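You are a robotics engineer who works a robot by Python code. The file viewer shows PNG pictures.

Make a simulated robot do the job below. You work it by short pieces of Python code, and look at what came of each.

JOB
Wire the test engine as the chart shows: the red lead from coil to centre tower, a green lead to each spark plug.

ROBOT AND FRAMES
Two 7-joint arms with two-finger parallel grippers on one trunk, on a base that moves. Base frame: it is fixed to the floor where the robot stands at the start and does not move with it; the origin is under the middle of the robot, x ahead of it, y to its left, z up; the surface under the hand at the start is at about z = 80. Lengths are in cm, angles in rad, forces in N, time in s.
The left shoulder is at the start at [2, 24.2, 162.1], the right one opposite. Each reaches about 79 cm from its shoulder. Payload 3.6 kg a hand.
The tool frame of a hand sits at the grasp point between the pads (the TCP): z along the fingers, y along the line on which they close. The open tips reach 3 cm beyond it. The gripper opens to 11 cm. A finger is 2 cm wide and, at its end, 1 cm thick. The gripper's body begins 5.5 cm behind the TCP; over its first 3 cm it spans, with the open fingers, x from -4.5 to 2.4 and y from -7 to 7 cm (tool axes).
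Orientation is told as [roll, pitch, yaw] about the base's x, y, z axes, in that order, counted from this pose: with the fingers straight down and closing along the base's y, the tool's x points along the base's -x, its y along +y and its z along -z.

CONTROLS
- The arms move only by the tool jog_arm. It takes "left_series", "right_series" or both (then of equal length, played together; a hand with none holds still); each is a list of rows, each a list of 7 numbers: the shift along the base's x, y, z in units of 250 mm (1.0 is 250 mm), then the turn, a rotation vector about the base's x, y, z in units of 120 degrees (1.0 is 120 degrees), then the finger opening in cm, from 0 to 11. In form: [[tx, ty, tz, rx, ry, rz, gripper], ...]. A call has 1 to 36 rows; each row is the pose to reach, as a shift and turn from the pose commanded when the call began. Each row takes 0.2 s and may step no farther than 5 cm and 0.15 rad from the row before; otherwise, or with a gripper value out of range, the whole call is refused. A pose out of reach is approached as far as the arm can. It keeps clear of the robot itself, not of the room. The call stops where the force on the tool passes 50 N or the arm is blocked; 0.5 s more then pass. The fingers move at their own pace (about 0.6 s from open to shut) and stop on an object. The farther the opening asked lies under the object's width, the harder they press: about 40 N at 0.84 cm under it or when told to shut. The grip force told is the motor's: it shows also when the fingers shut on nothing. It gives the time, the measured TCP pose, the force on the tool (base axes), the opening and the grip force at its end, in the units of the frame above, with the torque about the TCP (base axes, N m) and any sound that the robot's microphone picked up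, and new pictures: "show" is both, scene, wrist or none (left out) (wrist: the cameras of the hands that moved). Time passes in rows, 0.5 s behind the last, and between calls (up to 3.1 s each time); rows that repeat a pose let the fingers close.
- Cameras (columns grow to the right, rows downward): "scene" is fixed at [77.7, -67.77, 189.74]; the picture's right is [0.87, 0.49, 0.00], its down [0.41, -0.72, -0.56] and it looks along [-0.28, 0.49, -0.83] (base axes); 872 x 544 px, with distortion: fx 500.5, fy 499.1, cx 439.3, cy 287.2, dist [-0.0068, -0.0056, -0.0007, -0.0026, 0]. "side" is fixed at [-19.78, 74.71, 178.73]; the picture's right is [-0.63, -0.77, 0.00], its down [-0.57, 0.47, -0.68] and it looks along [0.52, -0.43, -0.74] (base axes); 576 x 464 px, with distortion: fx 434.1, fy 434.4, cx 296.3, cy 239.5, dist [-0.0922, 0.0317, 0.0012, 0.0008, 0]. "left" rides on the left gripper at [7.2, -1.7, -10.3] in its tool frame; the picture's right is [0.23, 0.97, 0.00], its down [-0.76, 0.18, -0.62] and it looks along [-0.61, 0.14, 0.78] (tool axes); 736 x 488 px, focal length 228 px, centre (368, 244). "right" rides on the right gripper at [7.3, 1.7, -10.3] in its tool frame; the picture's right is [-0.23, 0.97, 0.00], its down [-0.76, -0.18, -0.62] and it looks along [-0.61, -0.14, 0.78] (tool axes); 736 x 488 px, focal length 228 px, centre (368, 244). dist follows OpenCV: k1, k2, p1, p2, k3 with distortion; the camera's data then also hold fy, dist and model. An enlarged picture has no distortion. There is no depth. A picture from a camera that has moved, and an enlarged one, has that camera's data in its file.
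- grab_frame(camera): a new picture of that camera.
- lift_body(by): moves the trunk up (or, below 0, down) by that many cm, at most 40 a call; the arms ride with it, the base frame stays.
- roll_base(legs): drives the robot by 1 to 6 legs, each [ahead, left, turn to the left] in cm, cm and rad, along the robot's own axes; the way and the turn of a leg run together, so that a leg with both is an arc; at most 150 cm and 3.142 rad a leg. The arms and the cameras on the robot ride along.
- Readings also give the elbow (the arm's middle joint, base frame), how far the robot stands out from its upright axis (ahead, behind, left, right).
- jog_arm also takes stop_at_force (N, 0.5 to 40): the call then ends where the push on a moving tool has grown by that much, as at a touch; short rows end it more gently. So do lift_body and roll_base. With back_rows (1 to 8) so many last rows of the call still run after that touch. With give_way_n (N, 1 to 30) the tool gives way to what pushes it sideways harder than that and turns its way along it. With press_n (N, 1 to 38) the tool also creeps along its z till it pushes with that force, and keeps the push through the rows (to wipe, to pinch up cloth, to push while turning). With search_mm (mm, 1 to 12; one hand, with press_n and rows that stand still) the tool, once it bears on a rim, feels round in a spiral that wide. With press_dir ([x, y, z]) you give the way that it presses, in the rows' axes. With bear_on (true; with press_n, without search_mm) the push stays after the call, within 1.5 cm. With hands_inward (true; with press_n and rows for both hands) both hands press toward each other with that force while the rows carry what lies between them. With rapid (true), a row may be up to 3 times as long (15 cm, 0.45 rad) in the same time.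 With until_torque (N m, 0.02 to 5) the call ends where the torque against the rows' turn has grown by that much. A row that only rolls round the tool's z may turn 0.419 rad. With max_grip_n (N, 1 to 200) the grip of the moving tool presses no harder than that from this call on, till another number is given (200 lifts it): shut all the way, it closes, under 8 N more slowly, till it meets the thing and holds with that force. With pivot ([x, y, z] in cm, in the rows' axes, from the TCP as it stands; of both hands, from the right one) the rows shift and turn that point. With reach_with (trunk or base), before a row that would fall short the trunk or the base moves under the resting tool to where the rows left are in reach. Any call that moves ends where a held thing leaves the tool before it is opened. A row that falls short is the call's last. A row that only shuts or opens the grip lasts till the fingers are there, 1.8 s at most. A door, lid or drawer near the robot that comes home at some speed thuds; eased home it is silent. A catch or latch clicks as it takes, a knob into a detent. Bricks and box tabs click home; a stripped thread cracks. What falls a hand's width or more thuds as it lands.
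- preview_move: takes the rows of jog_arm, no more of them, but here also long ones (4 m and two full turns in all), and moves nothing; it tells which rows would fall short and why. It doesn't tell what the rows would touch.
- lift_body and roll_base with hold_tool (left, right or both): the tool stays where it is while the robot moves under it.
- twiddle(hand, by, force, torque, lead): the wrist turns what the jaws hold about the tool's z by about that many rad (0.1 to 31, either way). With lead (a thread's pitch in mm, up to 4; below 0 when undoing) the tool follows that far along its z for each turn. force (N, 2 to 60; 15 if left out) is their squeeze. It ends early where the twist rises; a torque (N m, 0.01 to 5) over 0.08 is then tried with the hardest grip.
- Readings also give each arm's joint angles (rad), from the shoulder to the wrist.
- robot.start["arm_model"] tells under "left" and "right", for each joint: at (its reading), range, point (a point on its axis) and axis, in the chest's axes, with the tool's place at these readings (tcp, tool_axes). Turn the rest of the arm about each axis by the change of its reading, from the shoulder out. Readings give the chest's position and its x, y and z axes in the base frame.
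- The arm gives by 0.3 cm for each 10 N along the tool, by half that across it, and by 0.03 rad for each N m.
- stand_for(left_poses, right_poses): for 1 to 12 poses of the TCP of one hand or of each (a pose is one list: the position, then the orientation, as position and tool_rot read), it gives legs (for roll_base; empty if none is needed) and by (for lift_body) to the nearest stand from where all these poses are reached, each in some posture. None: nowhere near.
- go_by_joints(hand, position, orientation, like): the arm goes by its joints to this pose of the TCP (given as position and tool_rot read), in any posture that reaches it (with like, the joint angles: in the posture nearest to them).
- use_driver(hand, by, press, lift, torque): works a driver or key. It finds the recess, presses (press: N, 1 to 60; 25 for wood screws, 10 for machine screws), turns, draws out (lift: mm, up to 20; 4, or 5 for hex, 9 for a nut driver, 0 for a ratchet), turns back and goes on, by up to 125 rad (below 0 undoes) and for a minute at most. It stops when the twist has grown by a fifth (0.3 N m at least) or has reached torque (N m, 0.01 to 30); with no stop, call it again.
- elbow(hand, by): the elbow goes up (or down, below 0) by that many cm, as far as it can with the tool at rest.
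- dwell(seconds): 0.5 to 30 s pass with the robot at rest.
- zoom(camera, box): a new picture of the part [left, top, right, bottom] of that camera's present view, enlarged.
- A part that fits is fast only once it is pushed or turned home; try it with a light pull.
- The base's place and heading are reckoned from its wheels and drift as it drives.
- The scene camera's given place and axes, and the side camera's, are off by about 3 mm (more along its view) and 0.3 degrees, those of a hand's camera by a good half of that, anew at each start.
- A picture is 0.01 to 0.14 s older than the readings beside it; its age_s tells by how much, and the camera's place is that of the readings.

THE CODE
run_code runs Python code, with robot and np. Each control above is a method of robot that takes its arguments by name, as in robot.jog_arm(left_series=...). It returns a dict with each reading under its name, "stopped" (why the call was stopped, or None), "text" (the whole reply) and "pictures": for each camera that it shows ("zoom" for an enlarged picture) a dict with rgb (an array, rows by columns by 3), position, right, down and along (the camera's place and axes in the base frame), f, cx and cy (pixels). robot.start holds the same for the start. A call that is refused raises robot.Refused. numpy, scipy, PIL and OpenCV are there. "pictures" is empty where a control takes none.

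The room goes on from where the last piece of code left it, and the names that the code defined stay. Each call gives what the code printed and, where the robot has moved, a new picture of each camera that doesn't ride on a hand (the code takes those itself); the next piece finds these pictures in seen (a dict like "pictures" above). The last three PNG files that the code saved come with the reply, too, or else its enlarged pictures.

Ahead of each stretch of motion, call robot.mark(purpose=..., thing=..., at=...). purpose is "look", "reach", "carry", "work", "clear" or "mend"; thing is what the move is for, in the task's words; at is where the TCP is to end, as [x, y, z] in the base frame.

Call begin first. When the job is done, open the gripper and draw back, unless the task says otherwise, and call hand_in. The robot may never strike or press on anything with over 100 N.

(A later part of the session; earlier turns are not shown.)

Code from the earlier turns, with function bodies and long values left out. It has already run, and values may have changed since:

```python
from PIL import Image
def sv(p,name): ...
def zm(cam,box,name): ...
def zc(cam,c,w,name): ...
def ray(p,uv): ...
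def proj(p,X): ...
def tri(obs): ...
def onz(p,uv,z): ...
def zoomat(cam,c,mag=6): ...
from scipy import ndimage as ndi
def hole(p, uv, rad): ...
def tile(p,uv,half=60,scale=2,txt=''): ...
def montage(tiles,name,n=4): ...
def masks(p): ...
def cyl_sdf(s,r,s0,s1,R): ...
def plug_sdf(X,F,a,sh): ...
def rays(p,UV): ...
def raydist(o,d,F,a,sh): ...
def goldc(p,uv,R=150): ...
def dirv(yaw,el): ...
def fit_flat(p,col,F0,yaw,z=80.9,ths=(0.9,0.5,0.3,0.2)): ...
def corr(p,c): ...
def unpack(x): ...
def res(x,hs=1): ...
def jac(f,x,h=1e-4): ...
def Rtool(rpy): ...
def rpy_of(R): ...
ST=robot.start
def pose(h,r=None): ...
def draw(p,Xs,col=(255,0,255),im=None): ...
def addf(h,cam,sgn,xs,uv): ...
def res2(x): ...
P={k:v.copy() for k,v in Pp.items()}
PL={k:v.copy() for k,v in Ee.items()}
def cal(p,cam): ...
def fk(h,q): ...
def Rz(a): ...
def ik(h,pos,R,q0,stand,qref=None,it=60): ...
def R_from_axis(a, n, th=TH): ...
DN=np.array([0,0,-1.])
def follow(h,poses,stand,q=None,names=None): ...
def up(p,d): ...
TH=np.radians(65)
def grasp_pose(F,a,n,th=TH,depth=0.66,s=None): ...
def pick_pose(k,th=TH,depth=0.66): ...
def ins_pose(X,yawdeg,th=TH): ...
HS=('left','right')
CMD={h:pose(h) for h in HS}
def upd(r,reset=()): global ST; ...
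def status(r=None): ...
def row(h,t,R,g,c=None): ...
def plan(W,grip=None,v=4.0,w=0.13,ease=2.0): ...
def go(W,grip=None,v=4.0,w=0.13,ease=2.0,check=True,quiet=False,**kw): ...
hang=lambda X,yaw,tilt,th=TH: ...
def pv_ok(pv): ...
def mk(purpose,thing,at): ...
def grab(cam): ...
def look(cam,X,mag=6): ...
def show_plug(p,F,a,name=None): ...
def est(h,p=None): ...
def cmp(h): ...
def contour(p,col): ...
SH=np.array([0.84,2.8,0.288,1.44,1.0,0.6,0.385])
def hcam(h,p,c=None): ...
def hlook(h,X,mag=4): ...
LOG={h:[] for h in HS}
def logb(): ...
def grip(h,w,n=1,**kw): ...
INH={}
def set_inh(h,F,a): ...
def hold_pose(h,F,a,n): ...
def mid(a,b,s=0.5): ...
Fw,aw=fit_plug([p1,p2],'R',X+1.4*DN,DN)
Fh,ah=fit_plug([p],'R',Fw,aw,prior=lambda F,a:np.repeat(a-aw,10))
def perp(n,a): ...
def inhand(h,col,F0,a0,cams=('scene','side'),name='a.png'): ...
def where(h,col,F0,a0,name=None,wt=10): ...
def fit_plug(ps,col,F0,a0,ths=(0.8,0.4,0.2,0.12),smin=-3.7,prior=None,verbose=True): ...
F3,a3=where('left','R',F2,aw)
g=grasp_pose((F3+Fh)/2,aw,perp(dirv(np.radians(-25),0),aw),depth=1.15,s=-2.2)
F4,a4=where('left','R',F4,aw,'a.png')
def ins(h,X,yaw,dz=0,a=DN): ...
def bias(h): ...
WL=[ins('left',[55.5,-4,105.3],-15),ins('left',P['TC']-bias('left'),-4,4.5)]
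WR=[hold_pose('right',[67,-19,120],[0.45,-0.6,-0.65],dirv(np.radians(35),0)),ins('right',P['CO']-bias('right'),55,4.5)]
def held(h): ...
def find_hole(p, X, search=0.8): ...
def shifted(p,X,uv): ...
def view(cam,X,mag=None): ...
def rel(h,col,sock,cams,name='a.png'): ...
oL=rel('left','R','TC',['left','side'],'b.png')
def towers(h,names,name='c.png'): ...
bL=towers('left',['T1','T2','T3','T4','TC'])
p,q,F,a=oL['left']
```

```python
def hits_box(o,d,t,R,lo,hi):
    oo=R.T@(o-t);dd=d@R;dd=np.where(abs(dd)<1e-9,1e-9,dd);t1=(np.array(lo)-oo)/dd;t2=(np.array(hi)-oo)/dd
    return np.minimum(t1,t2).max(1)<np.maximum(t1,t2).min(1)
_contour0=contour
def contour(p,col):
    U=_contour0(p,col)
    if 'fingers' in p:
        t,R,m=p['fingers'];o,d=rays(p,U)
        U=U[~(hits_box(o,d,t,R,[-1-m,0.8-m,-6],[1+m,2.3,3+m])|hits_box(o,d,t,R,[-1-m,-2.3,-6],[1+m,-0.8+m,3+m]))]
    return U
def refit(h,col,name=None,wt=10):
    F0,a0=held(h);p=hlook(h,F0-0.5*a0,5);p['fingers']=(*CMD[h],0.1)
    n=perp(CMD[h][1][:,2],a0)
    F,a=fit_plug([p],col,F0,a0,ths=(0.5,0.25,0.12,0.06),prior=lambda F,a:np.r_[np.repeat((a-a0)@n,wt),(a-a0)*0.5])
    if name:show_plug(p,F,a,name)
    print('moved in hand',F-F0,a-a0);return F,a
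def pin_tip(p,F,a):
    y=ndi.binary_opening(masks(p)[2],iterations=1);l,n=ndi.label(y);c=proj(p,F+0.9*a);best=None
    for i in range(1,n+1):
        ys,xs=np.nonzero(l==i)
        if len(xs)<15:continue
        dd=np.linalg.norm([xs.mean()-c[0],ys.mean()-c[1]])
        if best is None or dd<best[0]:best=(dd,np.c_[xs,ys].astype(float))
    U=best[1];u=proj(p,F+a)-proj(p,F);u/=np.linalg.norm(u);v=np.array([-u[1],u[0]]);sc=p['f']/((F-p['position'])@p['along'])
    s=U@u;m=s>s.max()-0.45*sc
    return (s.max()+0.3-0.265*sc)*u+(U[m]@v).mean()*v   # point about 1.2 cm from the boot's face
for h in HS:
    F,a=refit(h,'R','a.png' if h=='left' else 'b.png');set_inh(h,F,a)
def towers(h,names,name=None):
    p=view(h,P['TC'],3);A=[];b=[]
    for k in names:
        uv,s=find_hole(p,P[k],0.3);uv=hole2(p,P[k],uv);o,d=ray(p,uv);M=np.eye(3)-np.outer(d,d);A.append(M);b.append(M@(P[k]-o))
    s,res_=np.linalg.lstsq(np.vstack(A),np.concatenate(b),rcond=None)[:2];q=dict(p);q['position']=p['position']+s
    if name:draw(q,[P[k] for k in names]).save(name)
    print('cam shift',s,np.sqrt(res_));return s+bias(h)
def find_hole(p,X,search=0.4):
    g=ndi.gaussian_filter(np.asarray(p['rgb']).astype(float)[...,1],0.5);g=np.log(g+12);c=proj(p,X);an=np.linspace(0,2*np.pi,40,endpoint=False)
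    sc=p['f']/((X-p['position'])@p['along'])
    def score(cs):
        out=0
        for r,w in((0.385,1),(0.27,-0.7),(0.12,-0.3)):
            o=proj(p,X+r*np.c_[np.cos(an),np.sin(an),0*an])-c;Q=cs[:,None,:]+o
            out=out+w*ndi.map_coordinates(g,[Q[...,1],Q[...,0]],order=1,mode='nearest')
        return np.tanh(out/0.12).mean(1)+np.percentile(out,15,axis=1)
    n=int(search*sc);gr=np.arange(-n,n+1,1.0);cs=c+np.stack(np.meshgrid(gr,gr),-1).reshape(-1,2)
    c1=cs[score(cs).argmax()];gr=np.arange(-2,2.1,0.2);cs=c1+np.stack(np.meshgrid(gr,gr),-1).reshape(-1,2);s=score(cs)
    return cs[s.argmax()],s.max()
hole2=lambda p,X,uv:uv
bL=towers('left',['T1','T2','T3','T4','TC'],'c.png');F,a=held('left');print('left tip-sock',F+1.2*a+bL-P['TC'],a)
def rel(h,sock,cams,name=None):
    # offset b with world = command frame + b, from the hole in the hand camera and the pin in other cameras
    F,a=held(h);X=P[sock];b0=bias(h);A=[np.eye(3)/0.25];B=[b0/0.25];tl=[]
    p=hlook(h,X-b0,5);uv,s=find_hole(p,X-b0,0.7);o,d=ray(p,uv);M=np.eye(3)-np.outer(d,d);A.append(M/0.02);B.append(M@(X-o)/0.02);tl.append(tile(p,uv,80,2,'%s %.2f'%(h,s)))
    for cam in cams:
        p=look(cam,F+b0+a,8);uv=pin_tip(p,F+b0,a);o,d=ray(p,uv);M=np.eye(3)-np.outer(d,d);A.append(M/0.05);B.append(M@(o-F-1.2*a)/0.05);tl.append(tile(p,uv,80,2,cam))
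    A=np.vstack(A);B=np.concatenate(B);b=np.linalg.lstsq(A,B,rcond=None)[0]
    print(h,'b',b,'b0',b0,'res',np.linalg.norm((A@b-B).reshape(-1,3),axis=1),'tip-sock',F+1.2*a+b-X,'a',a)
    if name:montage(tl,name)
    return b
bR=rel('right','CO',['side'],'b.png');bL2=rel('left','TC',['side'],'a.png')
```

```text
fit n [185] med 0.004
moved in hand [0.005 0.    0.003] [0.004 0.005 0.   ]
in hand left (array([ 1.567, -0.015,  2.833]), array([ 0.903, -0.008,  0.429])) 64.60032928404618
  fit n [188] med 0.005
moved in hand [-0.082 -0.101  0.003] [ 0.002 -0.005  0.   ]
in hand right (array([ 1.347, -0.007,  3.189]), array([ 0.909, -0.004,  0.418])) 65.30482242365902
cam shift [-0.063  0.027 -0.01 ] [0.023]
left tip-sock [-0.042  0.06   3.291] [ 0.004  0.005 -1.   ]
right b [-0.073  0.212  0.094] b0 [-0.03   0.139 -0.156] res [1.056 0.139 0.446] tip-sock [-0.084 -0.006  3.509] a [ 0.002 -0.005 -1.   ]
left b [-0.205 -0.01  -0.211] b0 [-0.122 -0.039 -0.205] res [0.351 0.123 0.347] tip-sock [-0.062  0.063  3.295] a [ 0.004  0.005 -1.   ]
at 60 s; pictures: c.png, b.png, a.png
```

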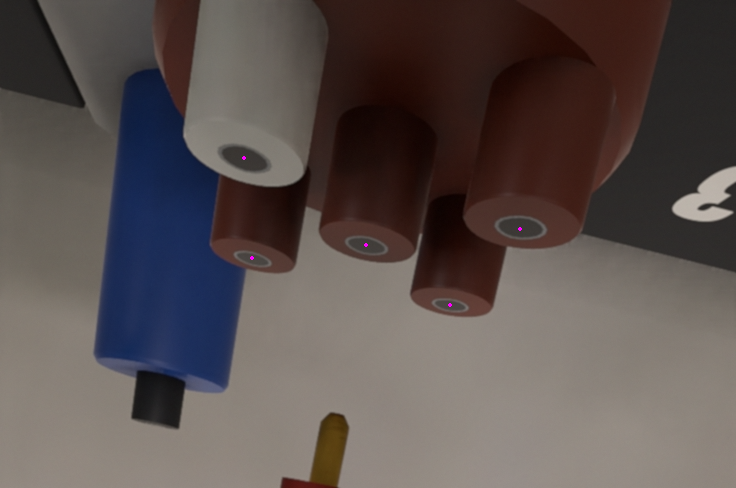

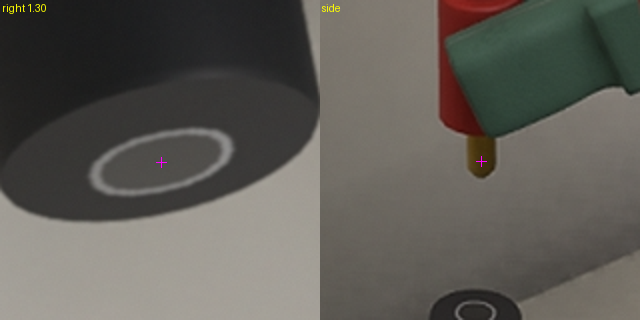

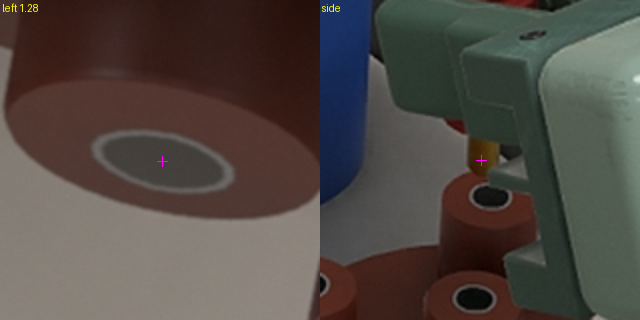

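```python
X=P['CO']-bR
mk('work','red lead into coil',ins('right',X,55,0)[0])
r=go({'right':[ins('right',X,55,2.0),ins('right',X,55,0.9)]},v=0.7,ease=3,stop_at_force=6);print(r['text'])
sv(hlook('right',X+[0,0,1],4),'a.png')
```

```text
rows 9
t 62.8 stopped None
  left [52.83, 3.84, 104.96] [0.034, -1.131, -0.107] F [0.0, -0.4, 0.2] w 1.52 39.7 q [ 0.29  0.36 -0.57  2.17  0.2  -1.42  1.05] elb [16.19, 22.88, 100.6] err [-0.13 -0.07 -0.31]
  right [67.5, -4.73, 104.47] [0.002, -1.143, 0.959] F [0.3, 2.4, 2.6] w 1.56 39.6 q [ 0.91 -0.03 -0.61  1.01  1.25 -0.85 -0.44] elb [32.0, -32.38, 110.08] err [-0.21  0.25  0.07]
clock: 62.8
left_position: [52.83, 3.84, 104.96]
left_tool_rot: [0.034, -1.131, -0.107]
left_force: [0.0, -0.4, 0.2]
left_torque: [0.02, 0.03, 0.02]
left_grip_width: 1.52
left_gripper_force: 39.7
left_joint angles: [0.291, 0.365, -0.569, 2.171, 0.202, -1.422, 1.052]
left_elbow: [16.19, 22.88, 100.6]
right_position: [67.5, -4.73, 104.47]
right_tool_rot: [0.002, -1.143, 0.959]
right_force: [0.3, 2.4, 2.6]
right_torque: [0.14, -0.04, 0.02]
right_grip_width: 1.56
right_gripper_force: 39.6
right_joint angles: [0.911, -0.031, -0.609, 1.009, 1.255, -0.853, -0.436]
right_elbow: [32.0, -32.38, 110.08]
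right joints allow a turn about the tool's z of: [3.665, -2.618]
trunk travel left (down, up): [-40.4, 35.9]
robot x, y, heading: [2.93, -11.03, 0.003]
stands out: [67.9, 30.3, 40.9, 30.3]
chest position: [5.61, -10.91, 129.0]
chest axes: [[0.9975, -0.0007, -0.0708], [0.0007, 1.0, -0.0004], [0.0708, 0.0004, 0.9975]]
at 63 s; pictures: scene, side, a.png
```

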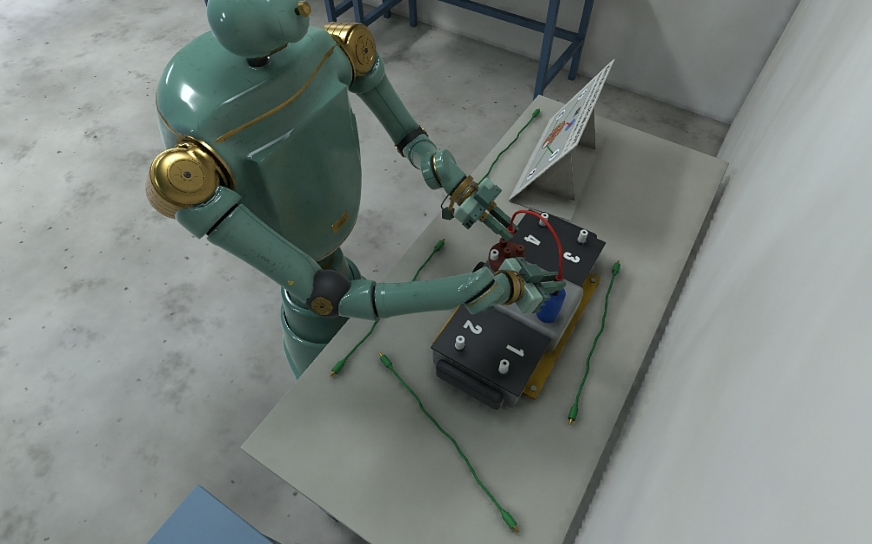

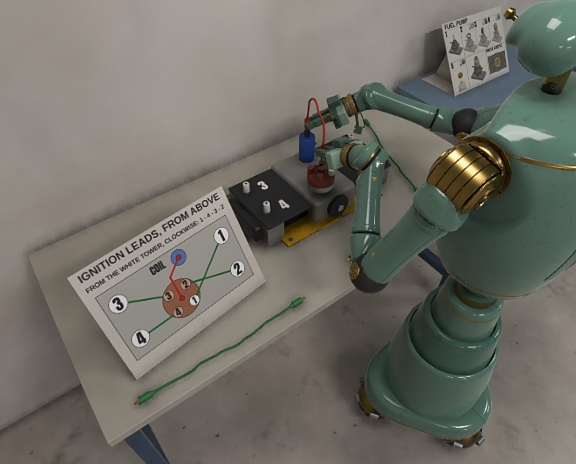

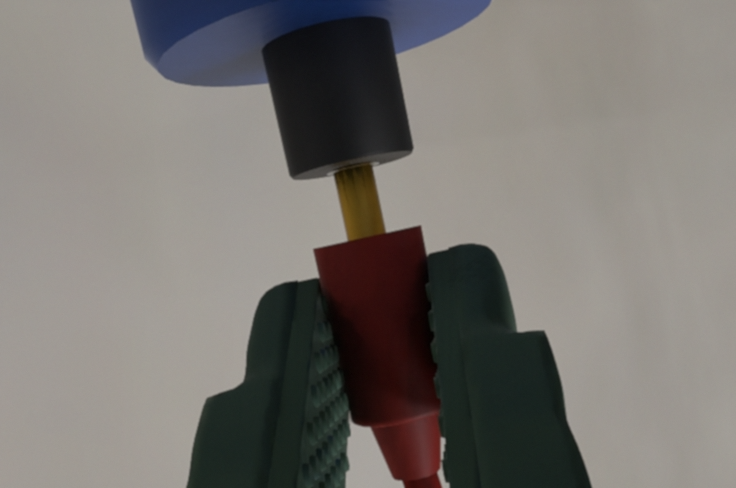

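```python
def extra(r):
    for l in r['text'].split('\n'):
        if not any(l.startswith(k) for k in('clock','left_','right_','trunk','robot x','stands','chest','left joints','right joints')): print('  >>',l)
X=X+[0,0.04,0]
r=go({'right':[ins('right',X,55,-0.5)]},v=0.2,ease=1,stop_at_force=22);extra(r)
sv(hlook('right',X+[0,0,1],4),'a.png');sv(look('side',P['CO'],10),'b.png')
```

```text
rows 9
t 64.9 stopped None
  left [52.74, 3.75, 105.06] [0.035, -1.133, -0.11] F [-0.3, 0.2, -0.1] w 1.52 39.6 q [ 0.29  0.36 -0.57  2.17  0.2  -1.42  1.05] elb [16.76, 22.7, 100.25] err [-0.22 -0.16 -0.21]
  right [67.56, -4.8, 103.49] [0.002, -1.157, 0.956] F [1.9, 1.3, 9.6] w 1.56 39.8 q [ 0.9  -0.04 -0.6   0.99  1.27 -0.82 -0.49] elb [32.07, -32.1, 109.76] err [-0.15  0.14  0.49]
  >> heard: snap
at 65 s; pictures: scene, side, a.png, b.png
```

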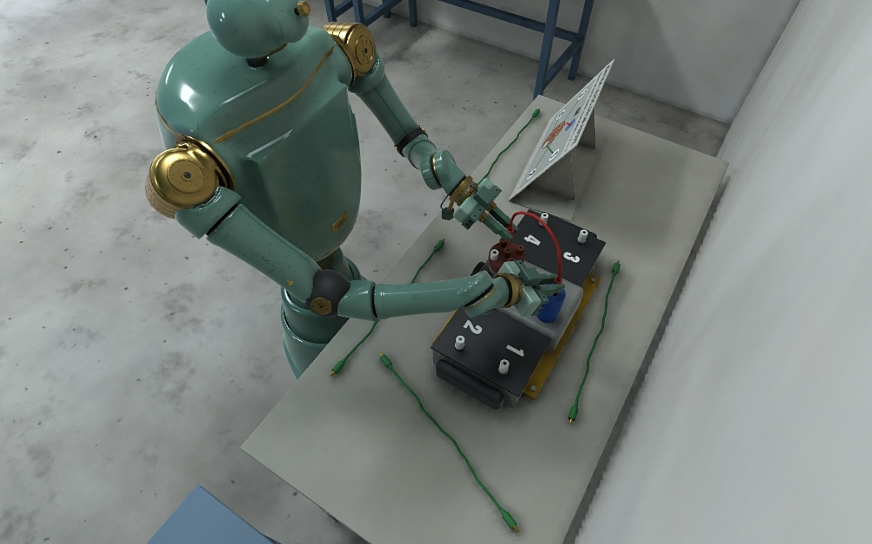

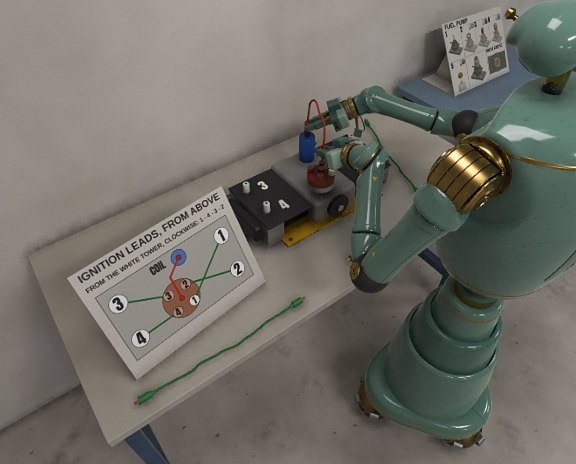

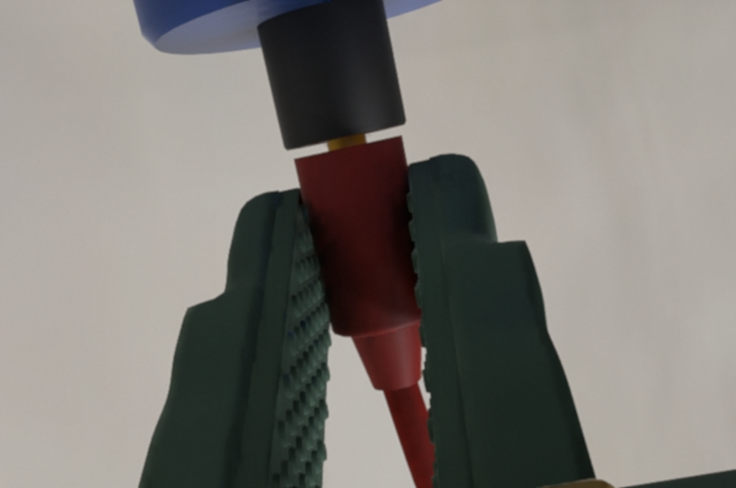

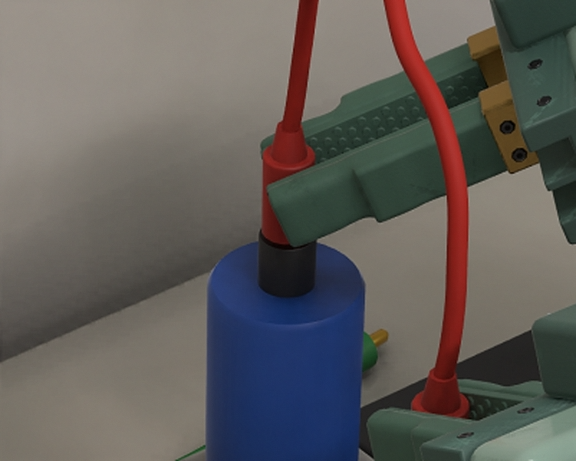

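```python
r=go({'right':[ins('right',X,55,-0.95)]},v=0.2,ease=1,stop_at_force=12);extra(r)
sv(hlook('right',X+[0,0,0.55],4),'a.png')
```

```text
rows 4
t 65.8 stopped None
  left [52.65, 3.75, 105.02] [0.035, -1.133, -0.11] F [0.5, 0.0, 0.4] w 1.52 40.5 q [ 0.29  0.36 -0.57  2.17  0.2  -1.42  1.05] elb [16.76, 22.7, 100.25] err [-0.31 -0.16 -0.25]
  right [67.58, -4.76, 103.32] [-0.001, -1.161, 0.96] F [0.8, -0.4, 13.3] w 1.56 40.4 q [ 0.89 -0.04 -0.6   0.98  1.28 -0.81 -0.51] elb [32.09, -32.46, 109.47] err [-0.13  0.18  0.77]
at 66 s; pictures: scene, side, a.png
```

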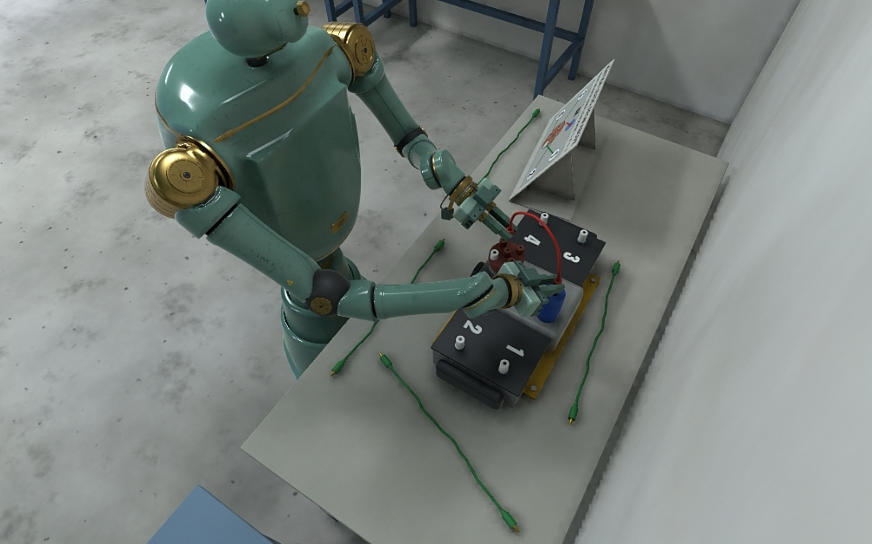

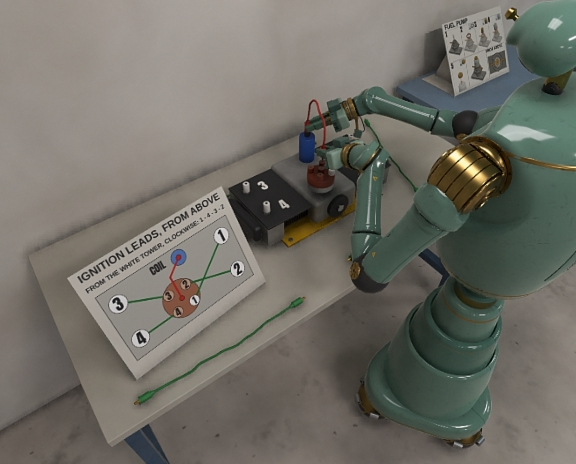

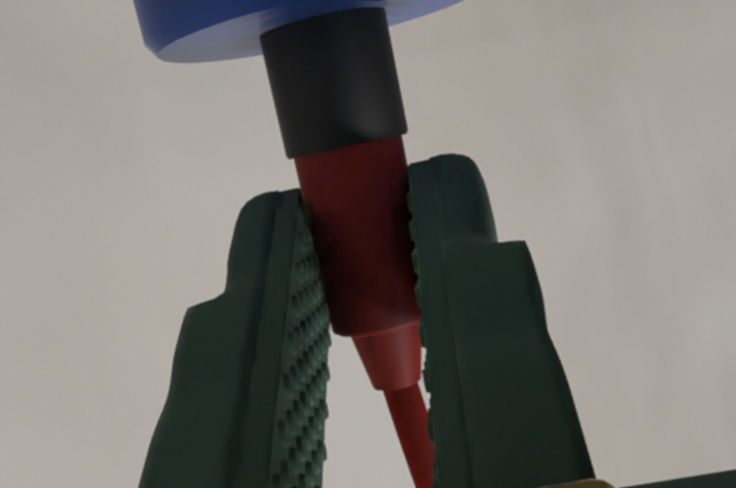

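```python
r=go({'right':[ins('right',X,55,0.25)]},v=0.35,ease=1);extra(r)
sv(hlook('right',X+[0,0,1.5],4),'a.png')
```

```text
rows 5
t 67.1 stopped None
  left [52.79, 3.84, 104.89] [0.034, -1.132, -0.111] F [-0.5, -0.6, -0.1] w 1.52 40.3 q [ 0.29  0.36 -0.57  2.17  0.2  -1.42  1.05] elb [16.76, 22.7, 100.25] err [-0.17 -0.07 -0.38]
  right [67.72, -4.59, 103.42] [0.007, -1.142, 0.954] F [1.5, 1.1, -3.9] w 1.56 39.5 q [ 0.9  -0.04 -0.61  0.99  1.26 -0.83 -0.47] elb [32.26, -32.65, 109.72] err [ 0.01  0.35 -0.33]
at 67 s; pictures: scene, side, a.png
```

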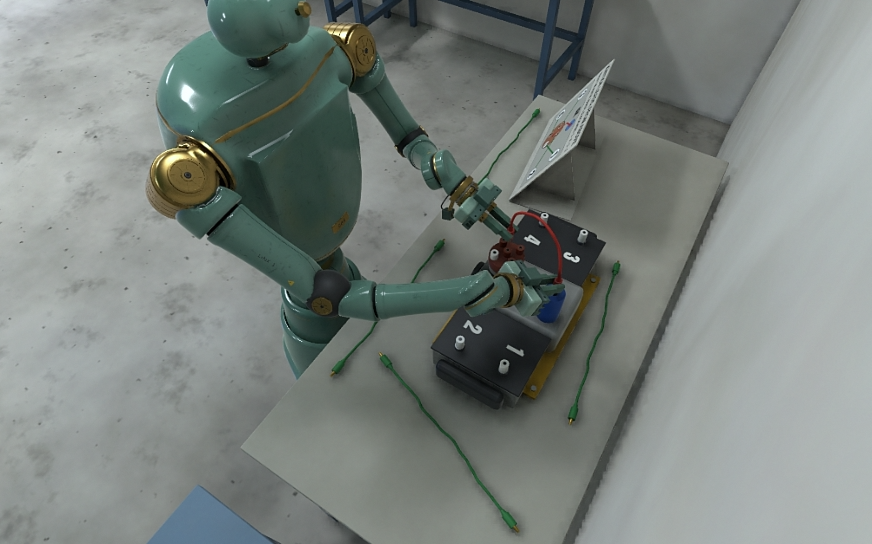

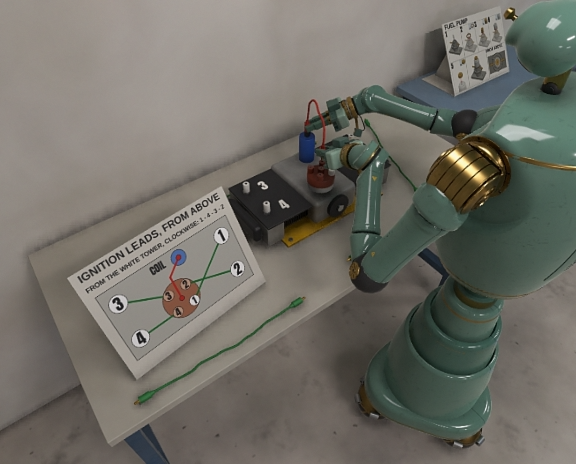

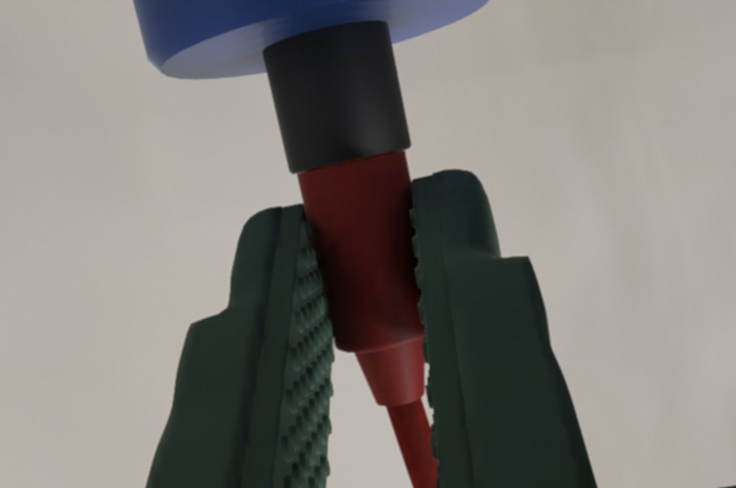

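```python
mk('clear','red lead',CMD['right'][0]);grip('right',2.6)
bL=towers('left',['T1','T2','T3','T4','TC']);print(bL)
X=P['TC']-(bL+bL2)/2
mk('work','red lead into centre tower',ins('left',X,-4,0)[0])
def enter(h,X,yaw):
    r=go({h:[ins(h,X,yaw,2.0),ins(h,X,yaw,0.9)]},v=0.7,ease=3,stop_at_force=7,quiet=True);extra(r);print('enter F',ST[h+'_force'])
    sv(hlook(h,X+[0,0,1],4),'a.png');return r
def press(h,X,yaw,dz=-1.0):
    r=go({h:[ins(h,X,yaw,dz)]},v=0.25,ease=1,stop_at_force=22,quiet=True);extra(r);print('press F',ST[h+'_force'])
    sv(hlook(h,X+[0,0,0.5],4),'b.png');return r
def pull(h,X,yaw,dz=0.2):
    r=go({h:[ins(h,X,yaw,dz)]},v=0.35,ease=1,quiet=True);extra(r);print('pull F',ST[h+'_force'])
    sv(hlook(h,X+[0,0,1.5],4),'c.png');return r
enter('left',X,-4)
```

```text
t 68.1 stopped None
  left [52.75, 3.8, 104.9] [0.033, -1.13, -0.112] F [-0.8, -0.3, -0.2] w 1.52 40.1 q [ 0.29  0.36 -0.57  2.17  0.2  -1.42  1.05] elb [16.76, 22.7, 100.25] err [-0.21 -0.11 -0.37]
  right [67.63, -4.8, 103.58] [0.004, -1.142, 0.956] F [0.9, 0.1, -0.9] w 2.56 0.0 q [ 0.9  -0.04 -0.61  0.99  1.26 -0.84 -0.46] elb [31.95, -32.35, 109.87] err [-0.08  0.14 -0.17]
cam shift [-0.068 -0.079 -0.016] [0.022]
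[-0.19  -0.118 -0.221]
enter F [2.1, 1.8, 2.9]
at 70 s; pictures: scene, side, a.png
```

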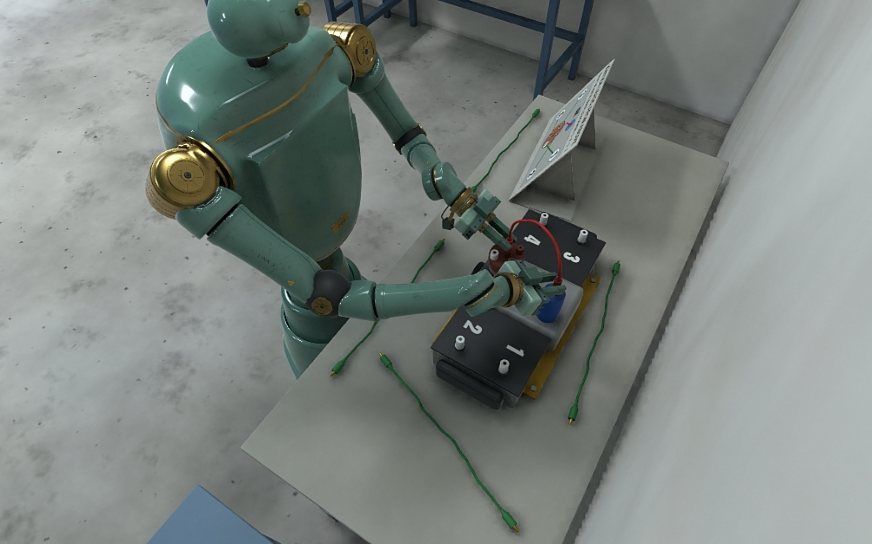

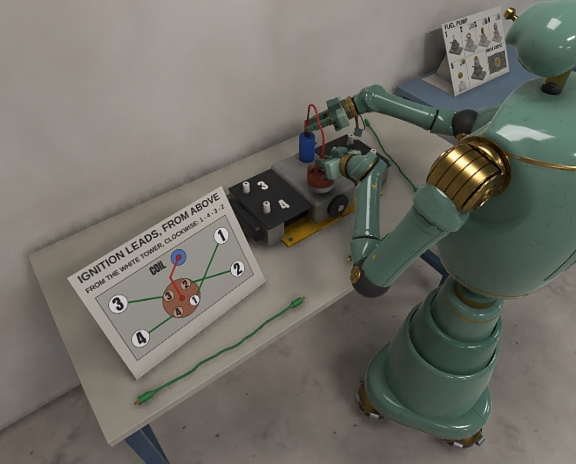

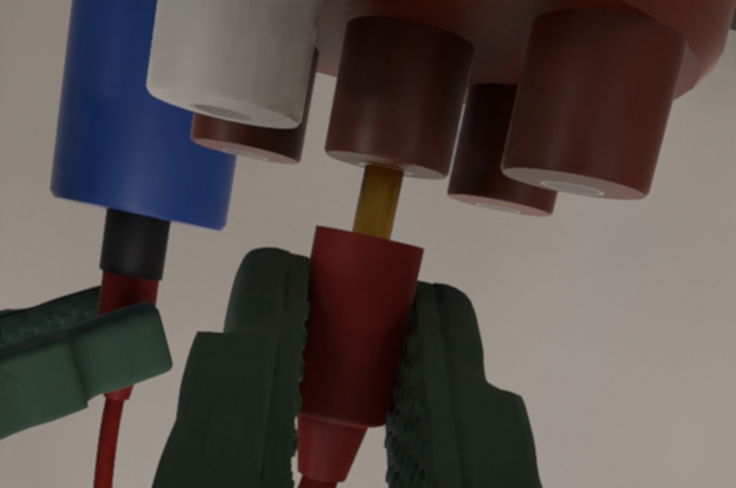

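```python
X=X+[0.05,0.05,0]
r=press('left',X,-4,-0.9)
if not r['stopped'] and 'snap' in r['text']: pull('left',X,-4)
```

```text
>> heard: snap
press F [0.6, 1.6, 19.1]
pull F [0.7, 2.2, 0.1]
at 74 s; pictures: scene, side, b.png, c.png
```

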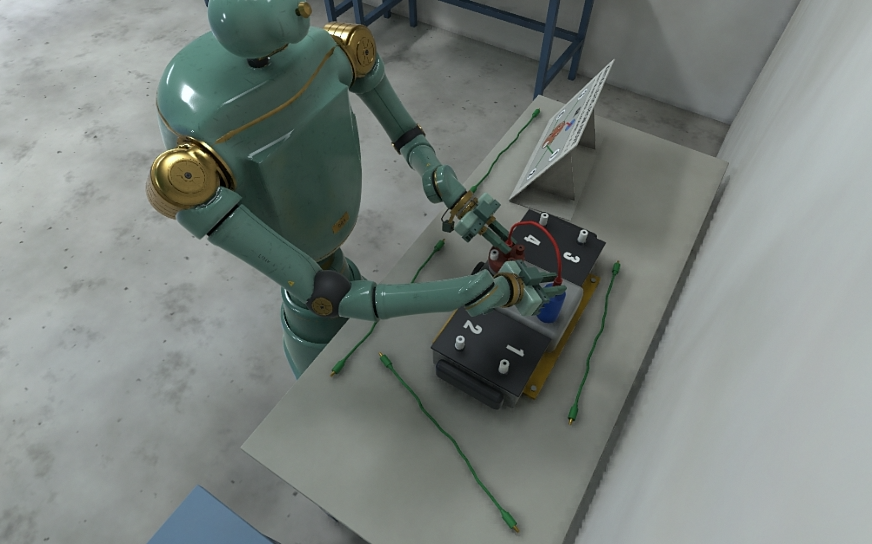

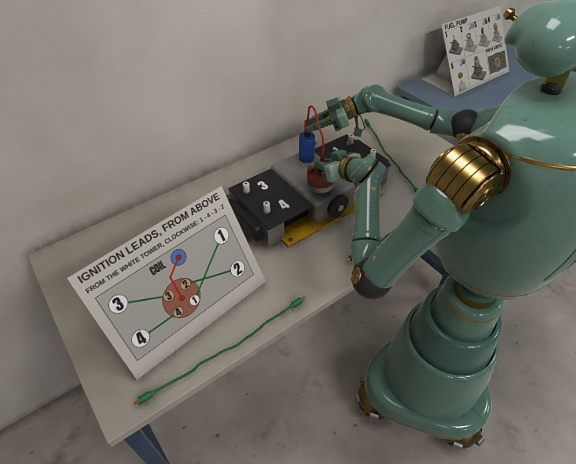

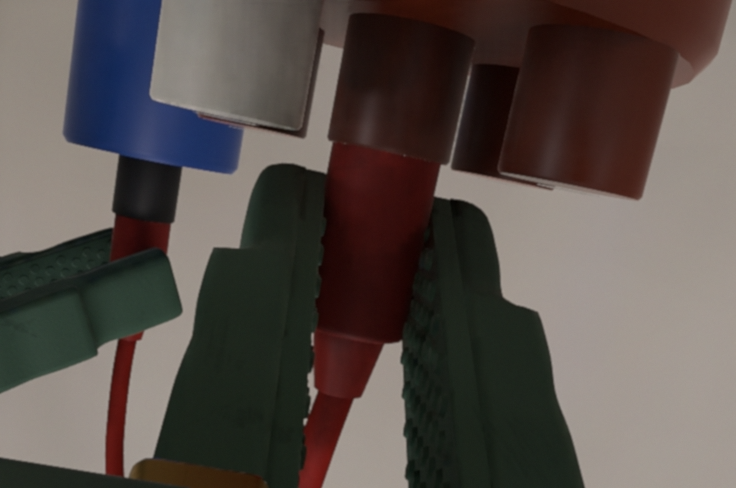

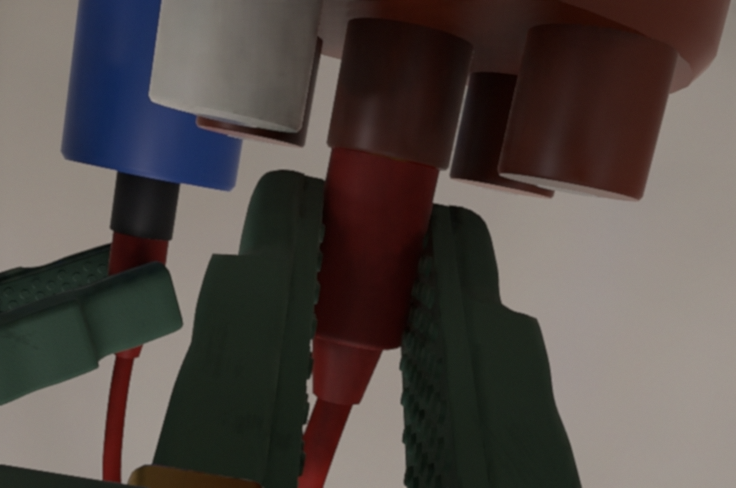

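```python
pull('left',X,-4,0.42)
assert ST['left_force'][2]<-1.5
mk('clear','red lead',CMD['left'][0]);grip('left',2.4)
def back(h,d): t,R=CMD[h];return t-d*R[:,2],R
def pick_at(h,k,th=TH,depth=0.7):
    e=PL[k];return grasp_pose(e[:3]-bias(h),dirv(e[3],0),DN,th,depth)
gL=up(pick_at('left','Aa'),[0,0,5]);gR=up(pick_at('right','Ab'),[0,0,5])
bl=back('left',4);br=back('right',6)
WL=[bl,up(mid(bl,gL,0.55),[0,0,4]),gL];WR=[br,up(mid(br,gR,0.55),[0,-2,6]),gR]
mk('reach','green lead for spark plug 2',gR[0])
go({'left':WL,'right':WR});logb()
sv(grab('left'),'a.png');sv(grab('right'),'b.png')
```

```text
pull F [-1.8, 0.5, -3.6]
t 75.4 stopped None
  left [53.01, 3.77, 100.62] [0.023, -1.112, -0.098] F [1.1, 0.3, -0.2] w 2.46 0.1 q [ 0.25  0.38 -0.6   2.08  0.11 -1.29  1.08] elb [15.42, 23.27, 100.13] err [-0.07 -0.19 -0.59]
  right [67.68, -4.73, 103.52] [0.008, -1.139, 0.954] F [0.2, 0.3, 0.4] w 2.56 0.1 q [ 0.9  -0.04 -0.61  0.99  1.26 -0.84 -0.46] elb [31.95, -32.3, 109.99] err [-0.03  0.21 -0.23]
rows 21
t 80.3 stopped None
  left [33.05, 7.52, 88.19] [-0.004, 0.436, -1.628] F [-0.1, -0.7, -0.4] w 2.46 0.0 q [ 0.84  0.57 -1.52  2.01  1.74 -2.53  0.83] elb [27.13, 27.23, 109.0] err [-0.23 -0.2  -0.25]
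  right [30.89, -34.36, 88.36] [-0.003, 0.438, 1.522] F [-0.3, 0.0, 0.2] w 2.56 0.1 q [ 0.81  0.74 -1.51  2.12  1.68 -2.44  0.82] elb [24.33, -53.87, 110.57] err [-0.08  0.1  -0.  ]
at 80 s; pictures: scene, side, c.png, a.png, b.png
```

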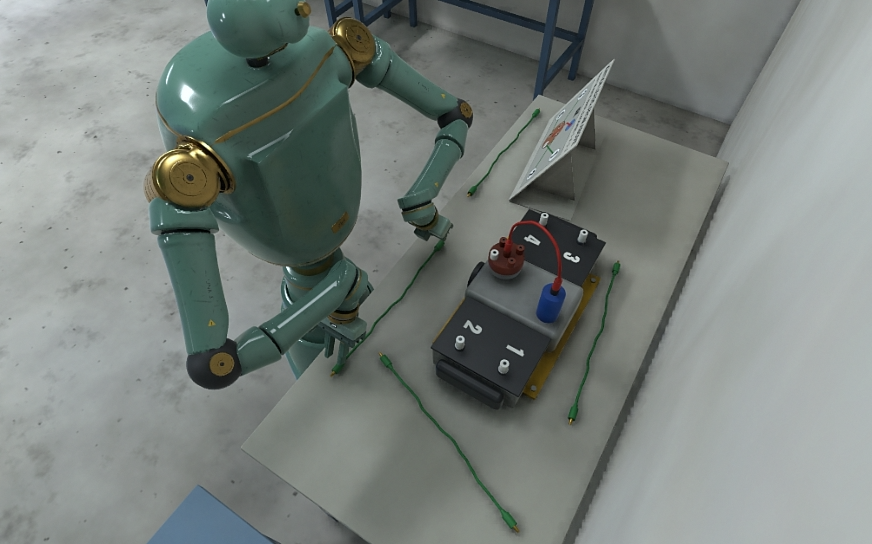

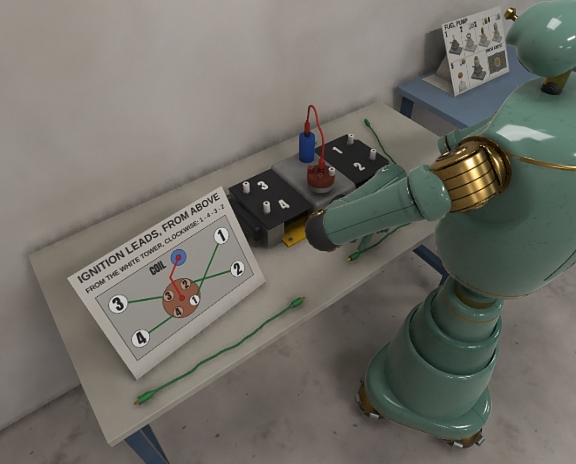

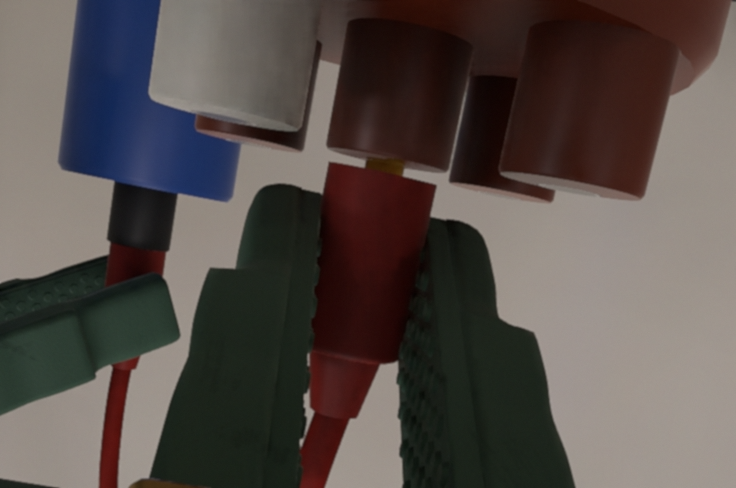

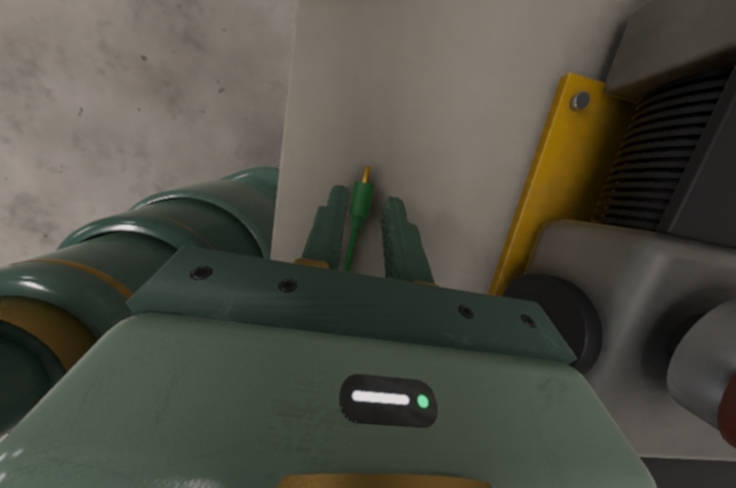

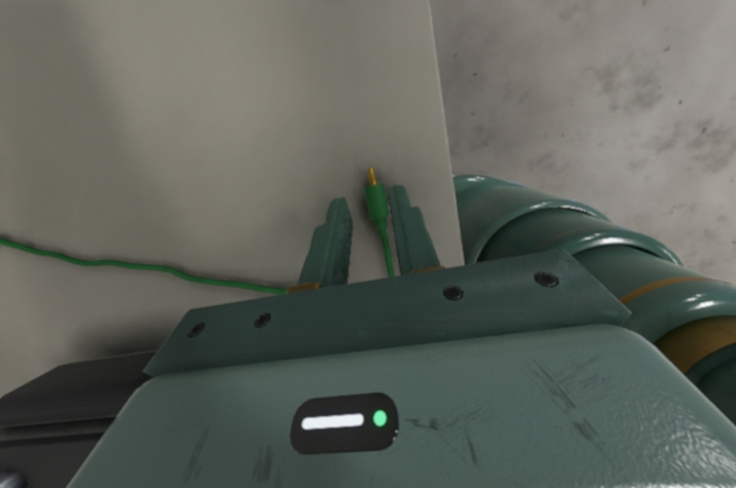

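```python
def seat(sock,col,cams=('scene','side')):
    tl=[];out=[]
    for cam in cams:
        p=look(cam,P[sock]+[0,0,1.5],12);U=contour(p,col);o,d=rays(p,U);d=d[np.linalg.norm(np.cross(d,P[sock]+[0,0,2]-o),axis=1)<3][::2]
        zs=np.arange(-0.3,0.9,0.02);sc=[]
        for z in zs:
            v,s=raydist(o,d,P[sock]+[0,0,z],DN,SH);sc.append(np.exp(-(v/0.025)**2).sum())
        z=zs[np.argmax(sc)];out.append(round(z,2));im=Image.fromarray(np.asarray(p['rgb']).astype(np.uint8));w_,h_=im.size;tl.append(im.crop((w_//2-150,h_//2-200,w_//2+150,h_//2+200)))
    print(sock,'gap',out);return tl
montage(seat('TC','R')+seat('CO','R'),'a.png')
```

```text
TC gap [np.float64(0.88), np.float64(0.2)]
CO gap [np.float64(-0.04), np.float64(-0.06)]
at 80 s; pictures: a.png
```

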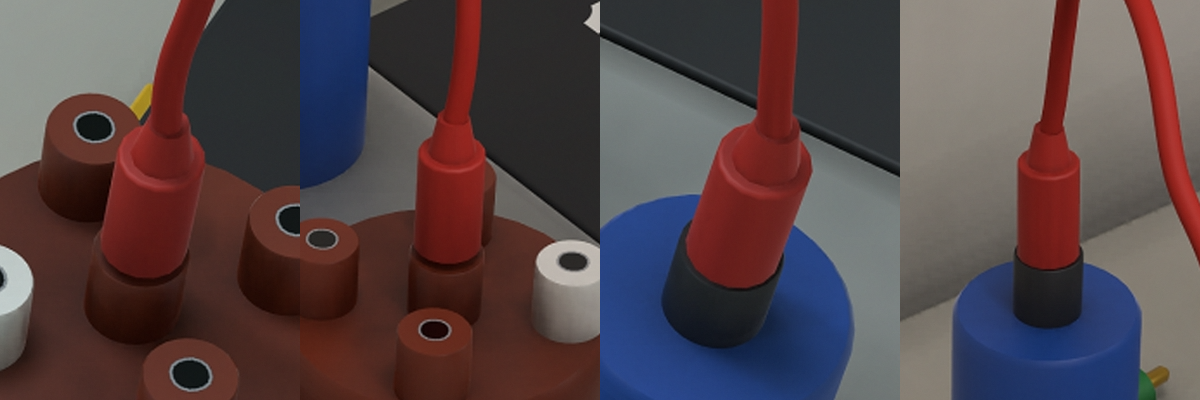

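```python
XTC=X.copy()
g=ins('left',XTC,-4,0.3);pre=(g[0]-3.5*g[1][:,2],g[1])
mk('mend','red lead in centre tower',g[0])
go({'left':[up(mid(CMD['left'],pre,0.45),[0,0,4]),pre]},{'left':2.6});logb()
bL=None
p=hlook('left',XTC+[0,0,1],4);sv(draw(p,[XTC,P['T1']-P['TC']+XTC,P['T4']-P['TC']+XTC]),'a.png')
```

```text
rows 18
t 84.3 stopped None
  left [49.75, 4.04, 102.22] [0.019, -1.123, -0.099] F [-0.7, 0.2, 0.8] w 2.46 0.1 q [ 0.49  0.67 -0.98  2.22  0.18 -1.5   1.56] elb [19.44, 30.87, 105.72] err [-0.18 -0.14 -0.37]
  right [30.9, -34.37, 88.36] [-0.003, 0.438, 1.522] F [0.1, -0.3, 0.2] w 2.56 0.1 q [ 0.82  0.74 -1.51  2.12  1.68 -2.45  0.82] elb [24.32, -54.16, 110.64] err [-0.07  0.09 -0.  ]
Traceback (most recent call last):
  File "code47", line 6, in <module>
    p=hlook('left',XTC+[0,0,1],4);sv(draw(p,[XTC,P['T1']-P['TC']+XTC,P['T4']-P['TC']+XTC]),'a.png')
                                  ~~^^^^^^^^^^^^^^^^^^^^^^^^^^^^^^^^^^^^^^^^^^^^^^^^^^^^^^^^^^^^^^^
  File "code1", line 5, in sv
    Image.fromarray(np.asarray(p['rgb']).astype(np.uint8)).save(name)
                               ~^^^^^^^
TypeError: 'Image' object is not subscriptable
at 84 s; pictures: scene, side, 260_zoom.png
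```

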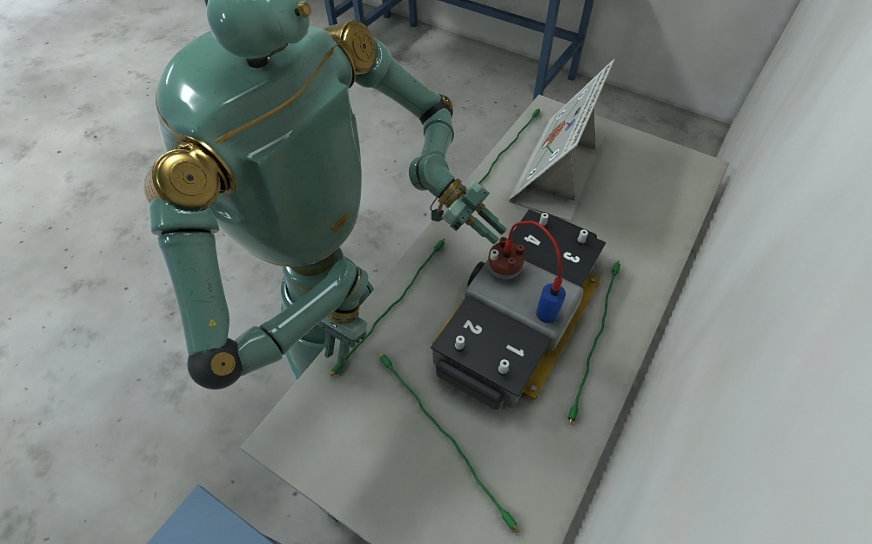

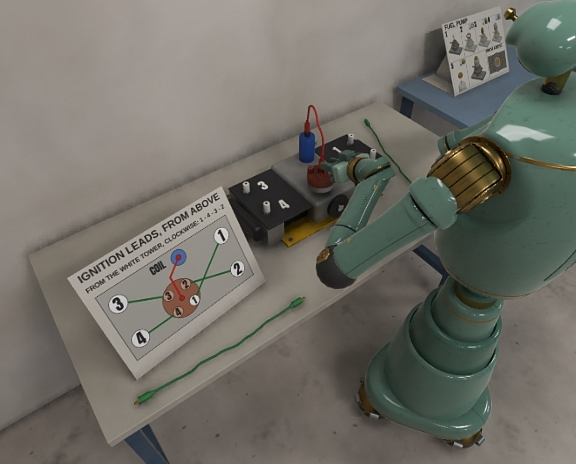

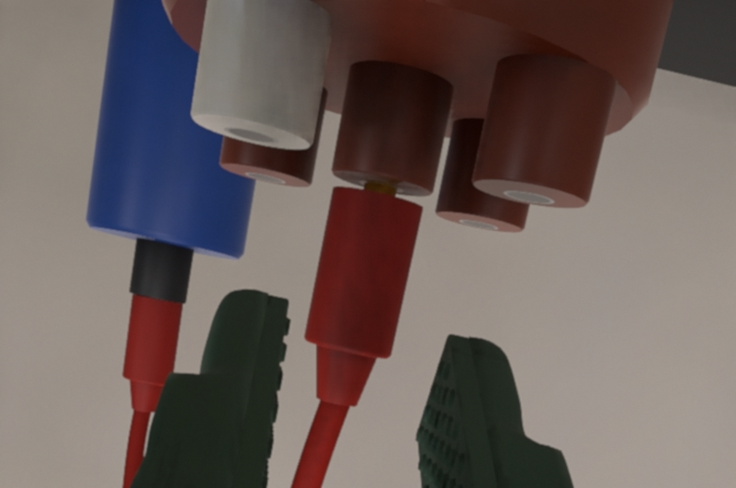

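```python
bL=towers('left',['T1','T2','T3','T4'],'a.png');print(bL,P['TC']-XTC)
X=P['TC']-bL if np.linalg.norm(P['TC']-bL-XTC)<0.3 else XTC
INH['left']=(np.array([1.5,0,3.0]),np.array([np.sin(TH),0,np.cos(TH)]))
go({'left':[ins('left',X,-3,0.3)]},v=1.2,stop_at_force=6,quiet=True)
grip('left',0)
r=press('left',X,-3,-0.9)
```

```text
cam shift [-0.028  0.143 -0.04 ] [0.532]
[-0.175  0.067 -0.254] [-0.247 -0.114 -0.216]
t 86.6 stopped None
  left [52.79, 3.66, 100.88] [0.024, -1.133, -0.074] F [-0.9, 2.2, -0.8] w 1.59 39.8 q [ 0.52  0.61 -0.98  2.08  0.13 -1.44  1.55] elb [21.21, 29.1, 105.32] err [-0.02 -0.1  -0.24]
  right [30.89, -34.33, 88.37] [-0.003, 0.438, 1.522] F [0.6, 0.2, -0.2] w 2.56 0.0 q [ 0.82  0.74 -1.51  2.12  1.68 -2.45  0.82] elb [24.32, -54.16, 110.64] err [-0.08  0.13  0.01]
press F [0.2, 3.8, 20.1]
at 88 s; pictures: scene, side, a.png, b.png
```

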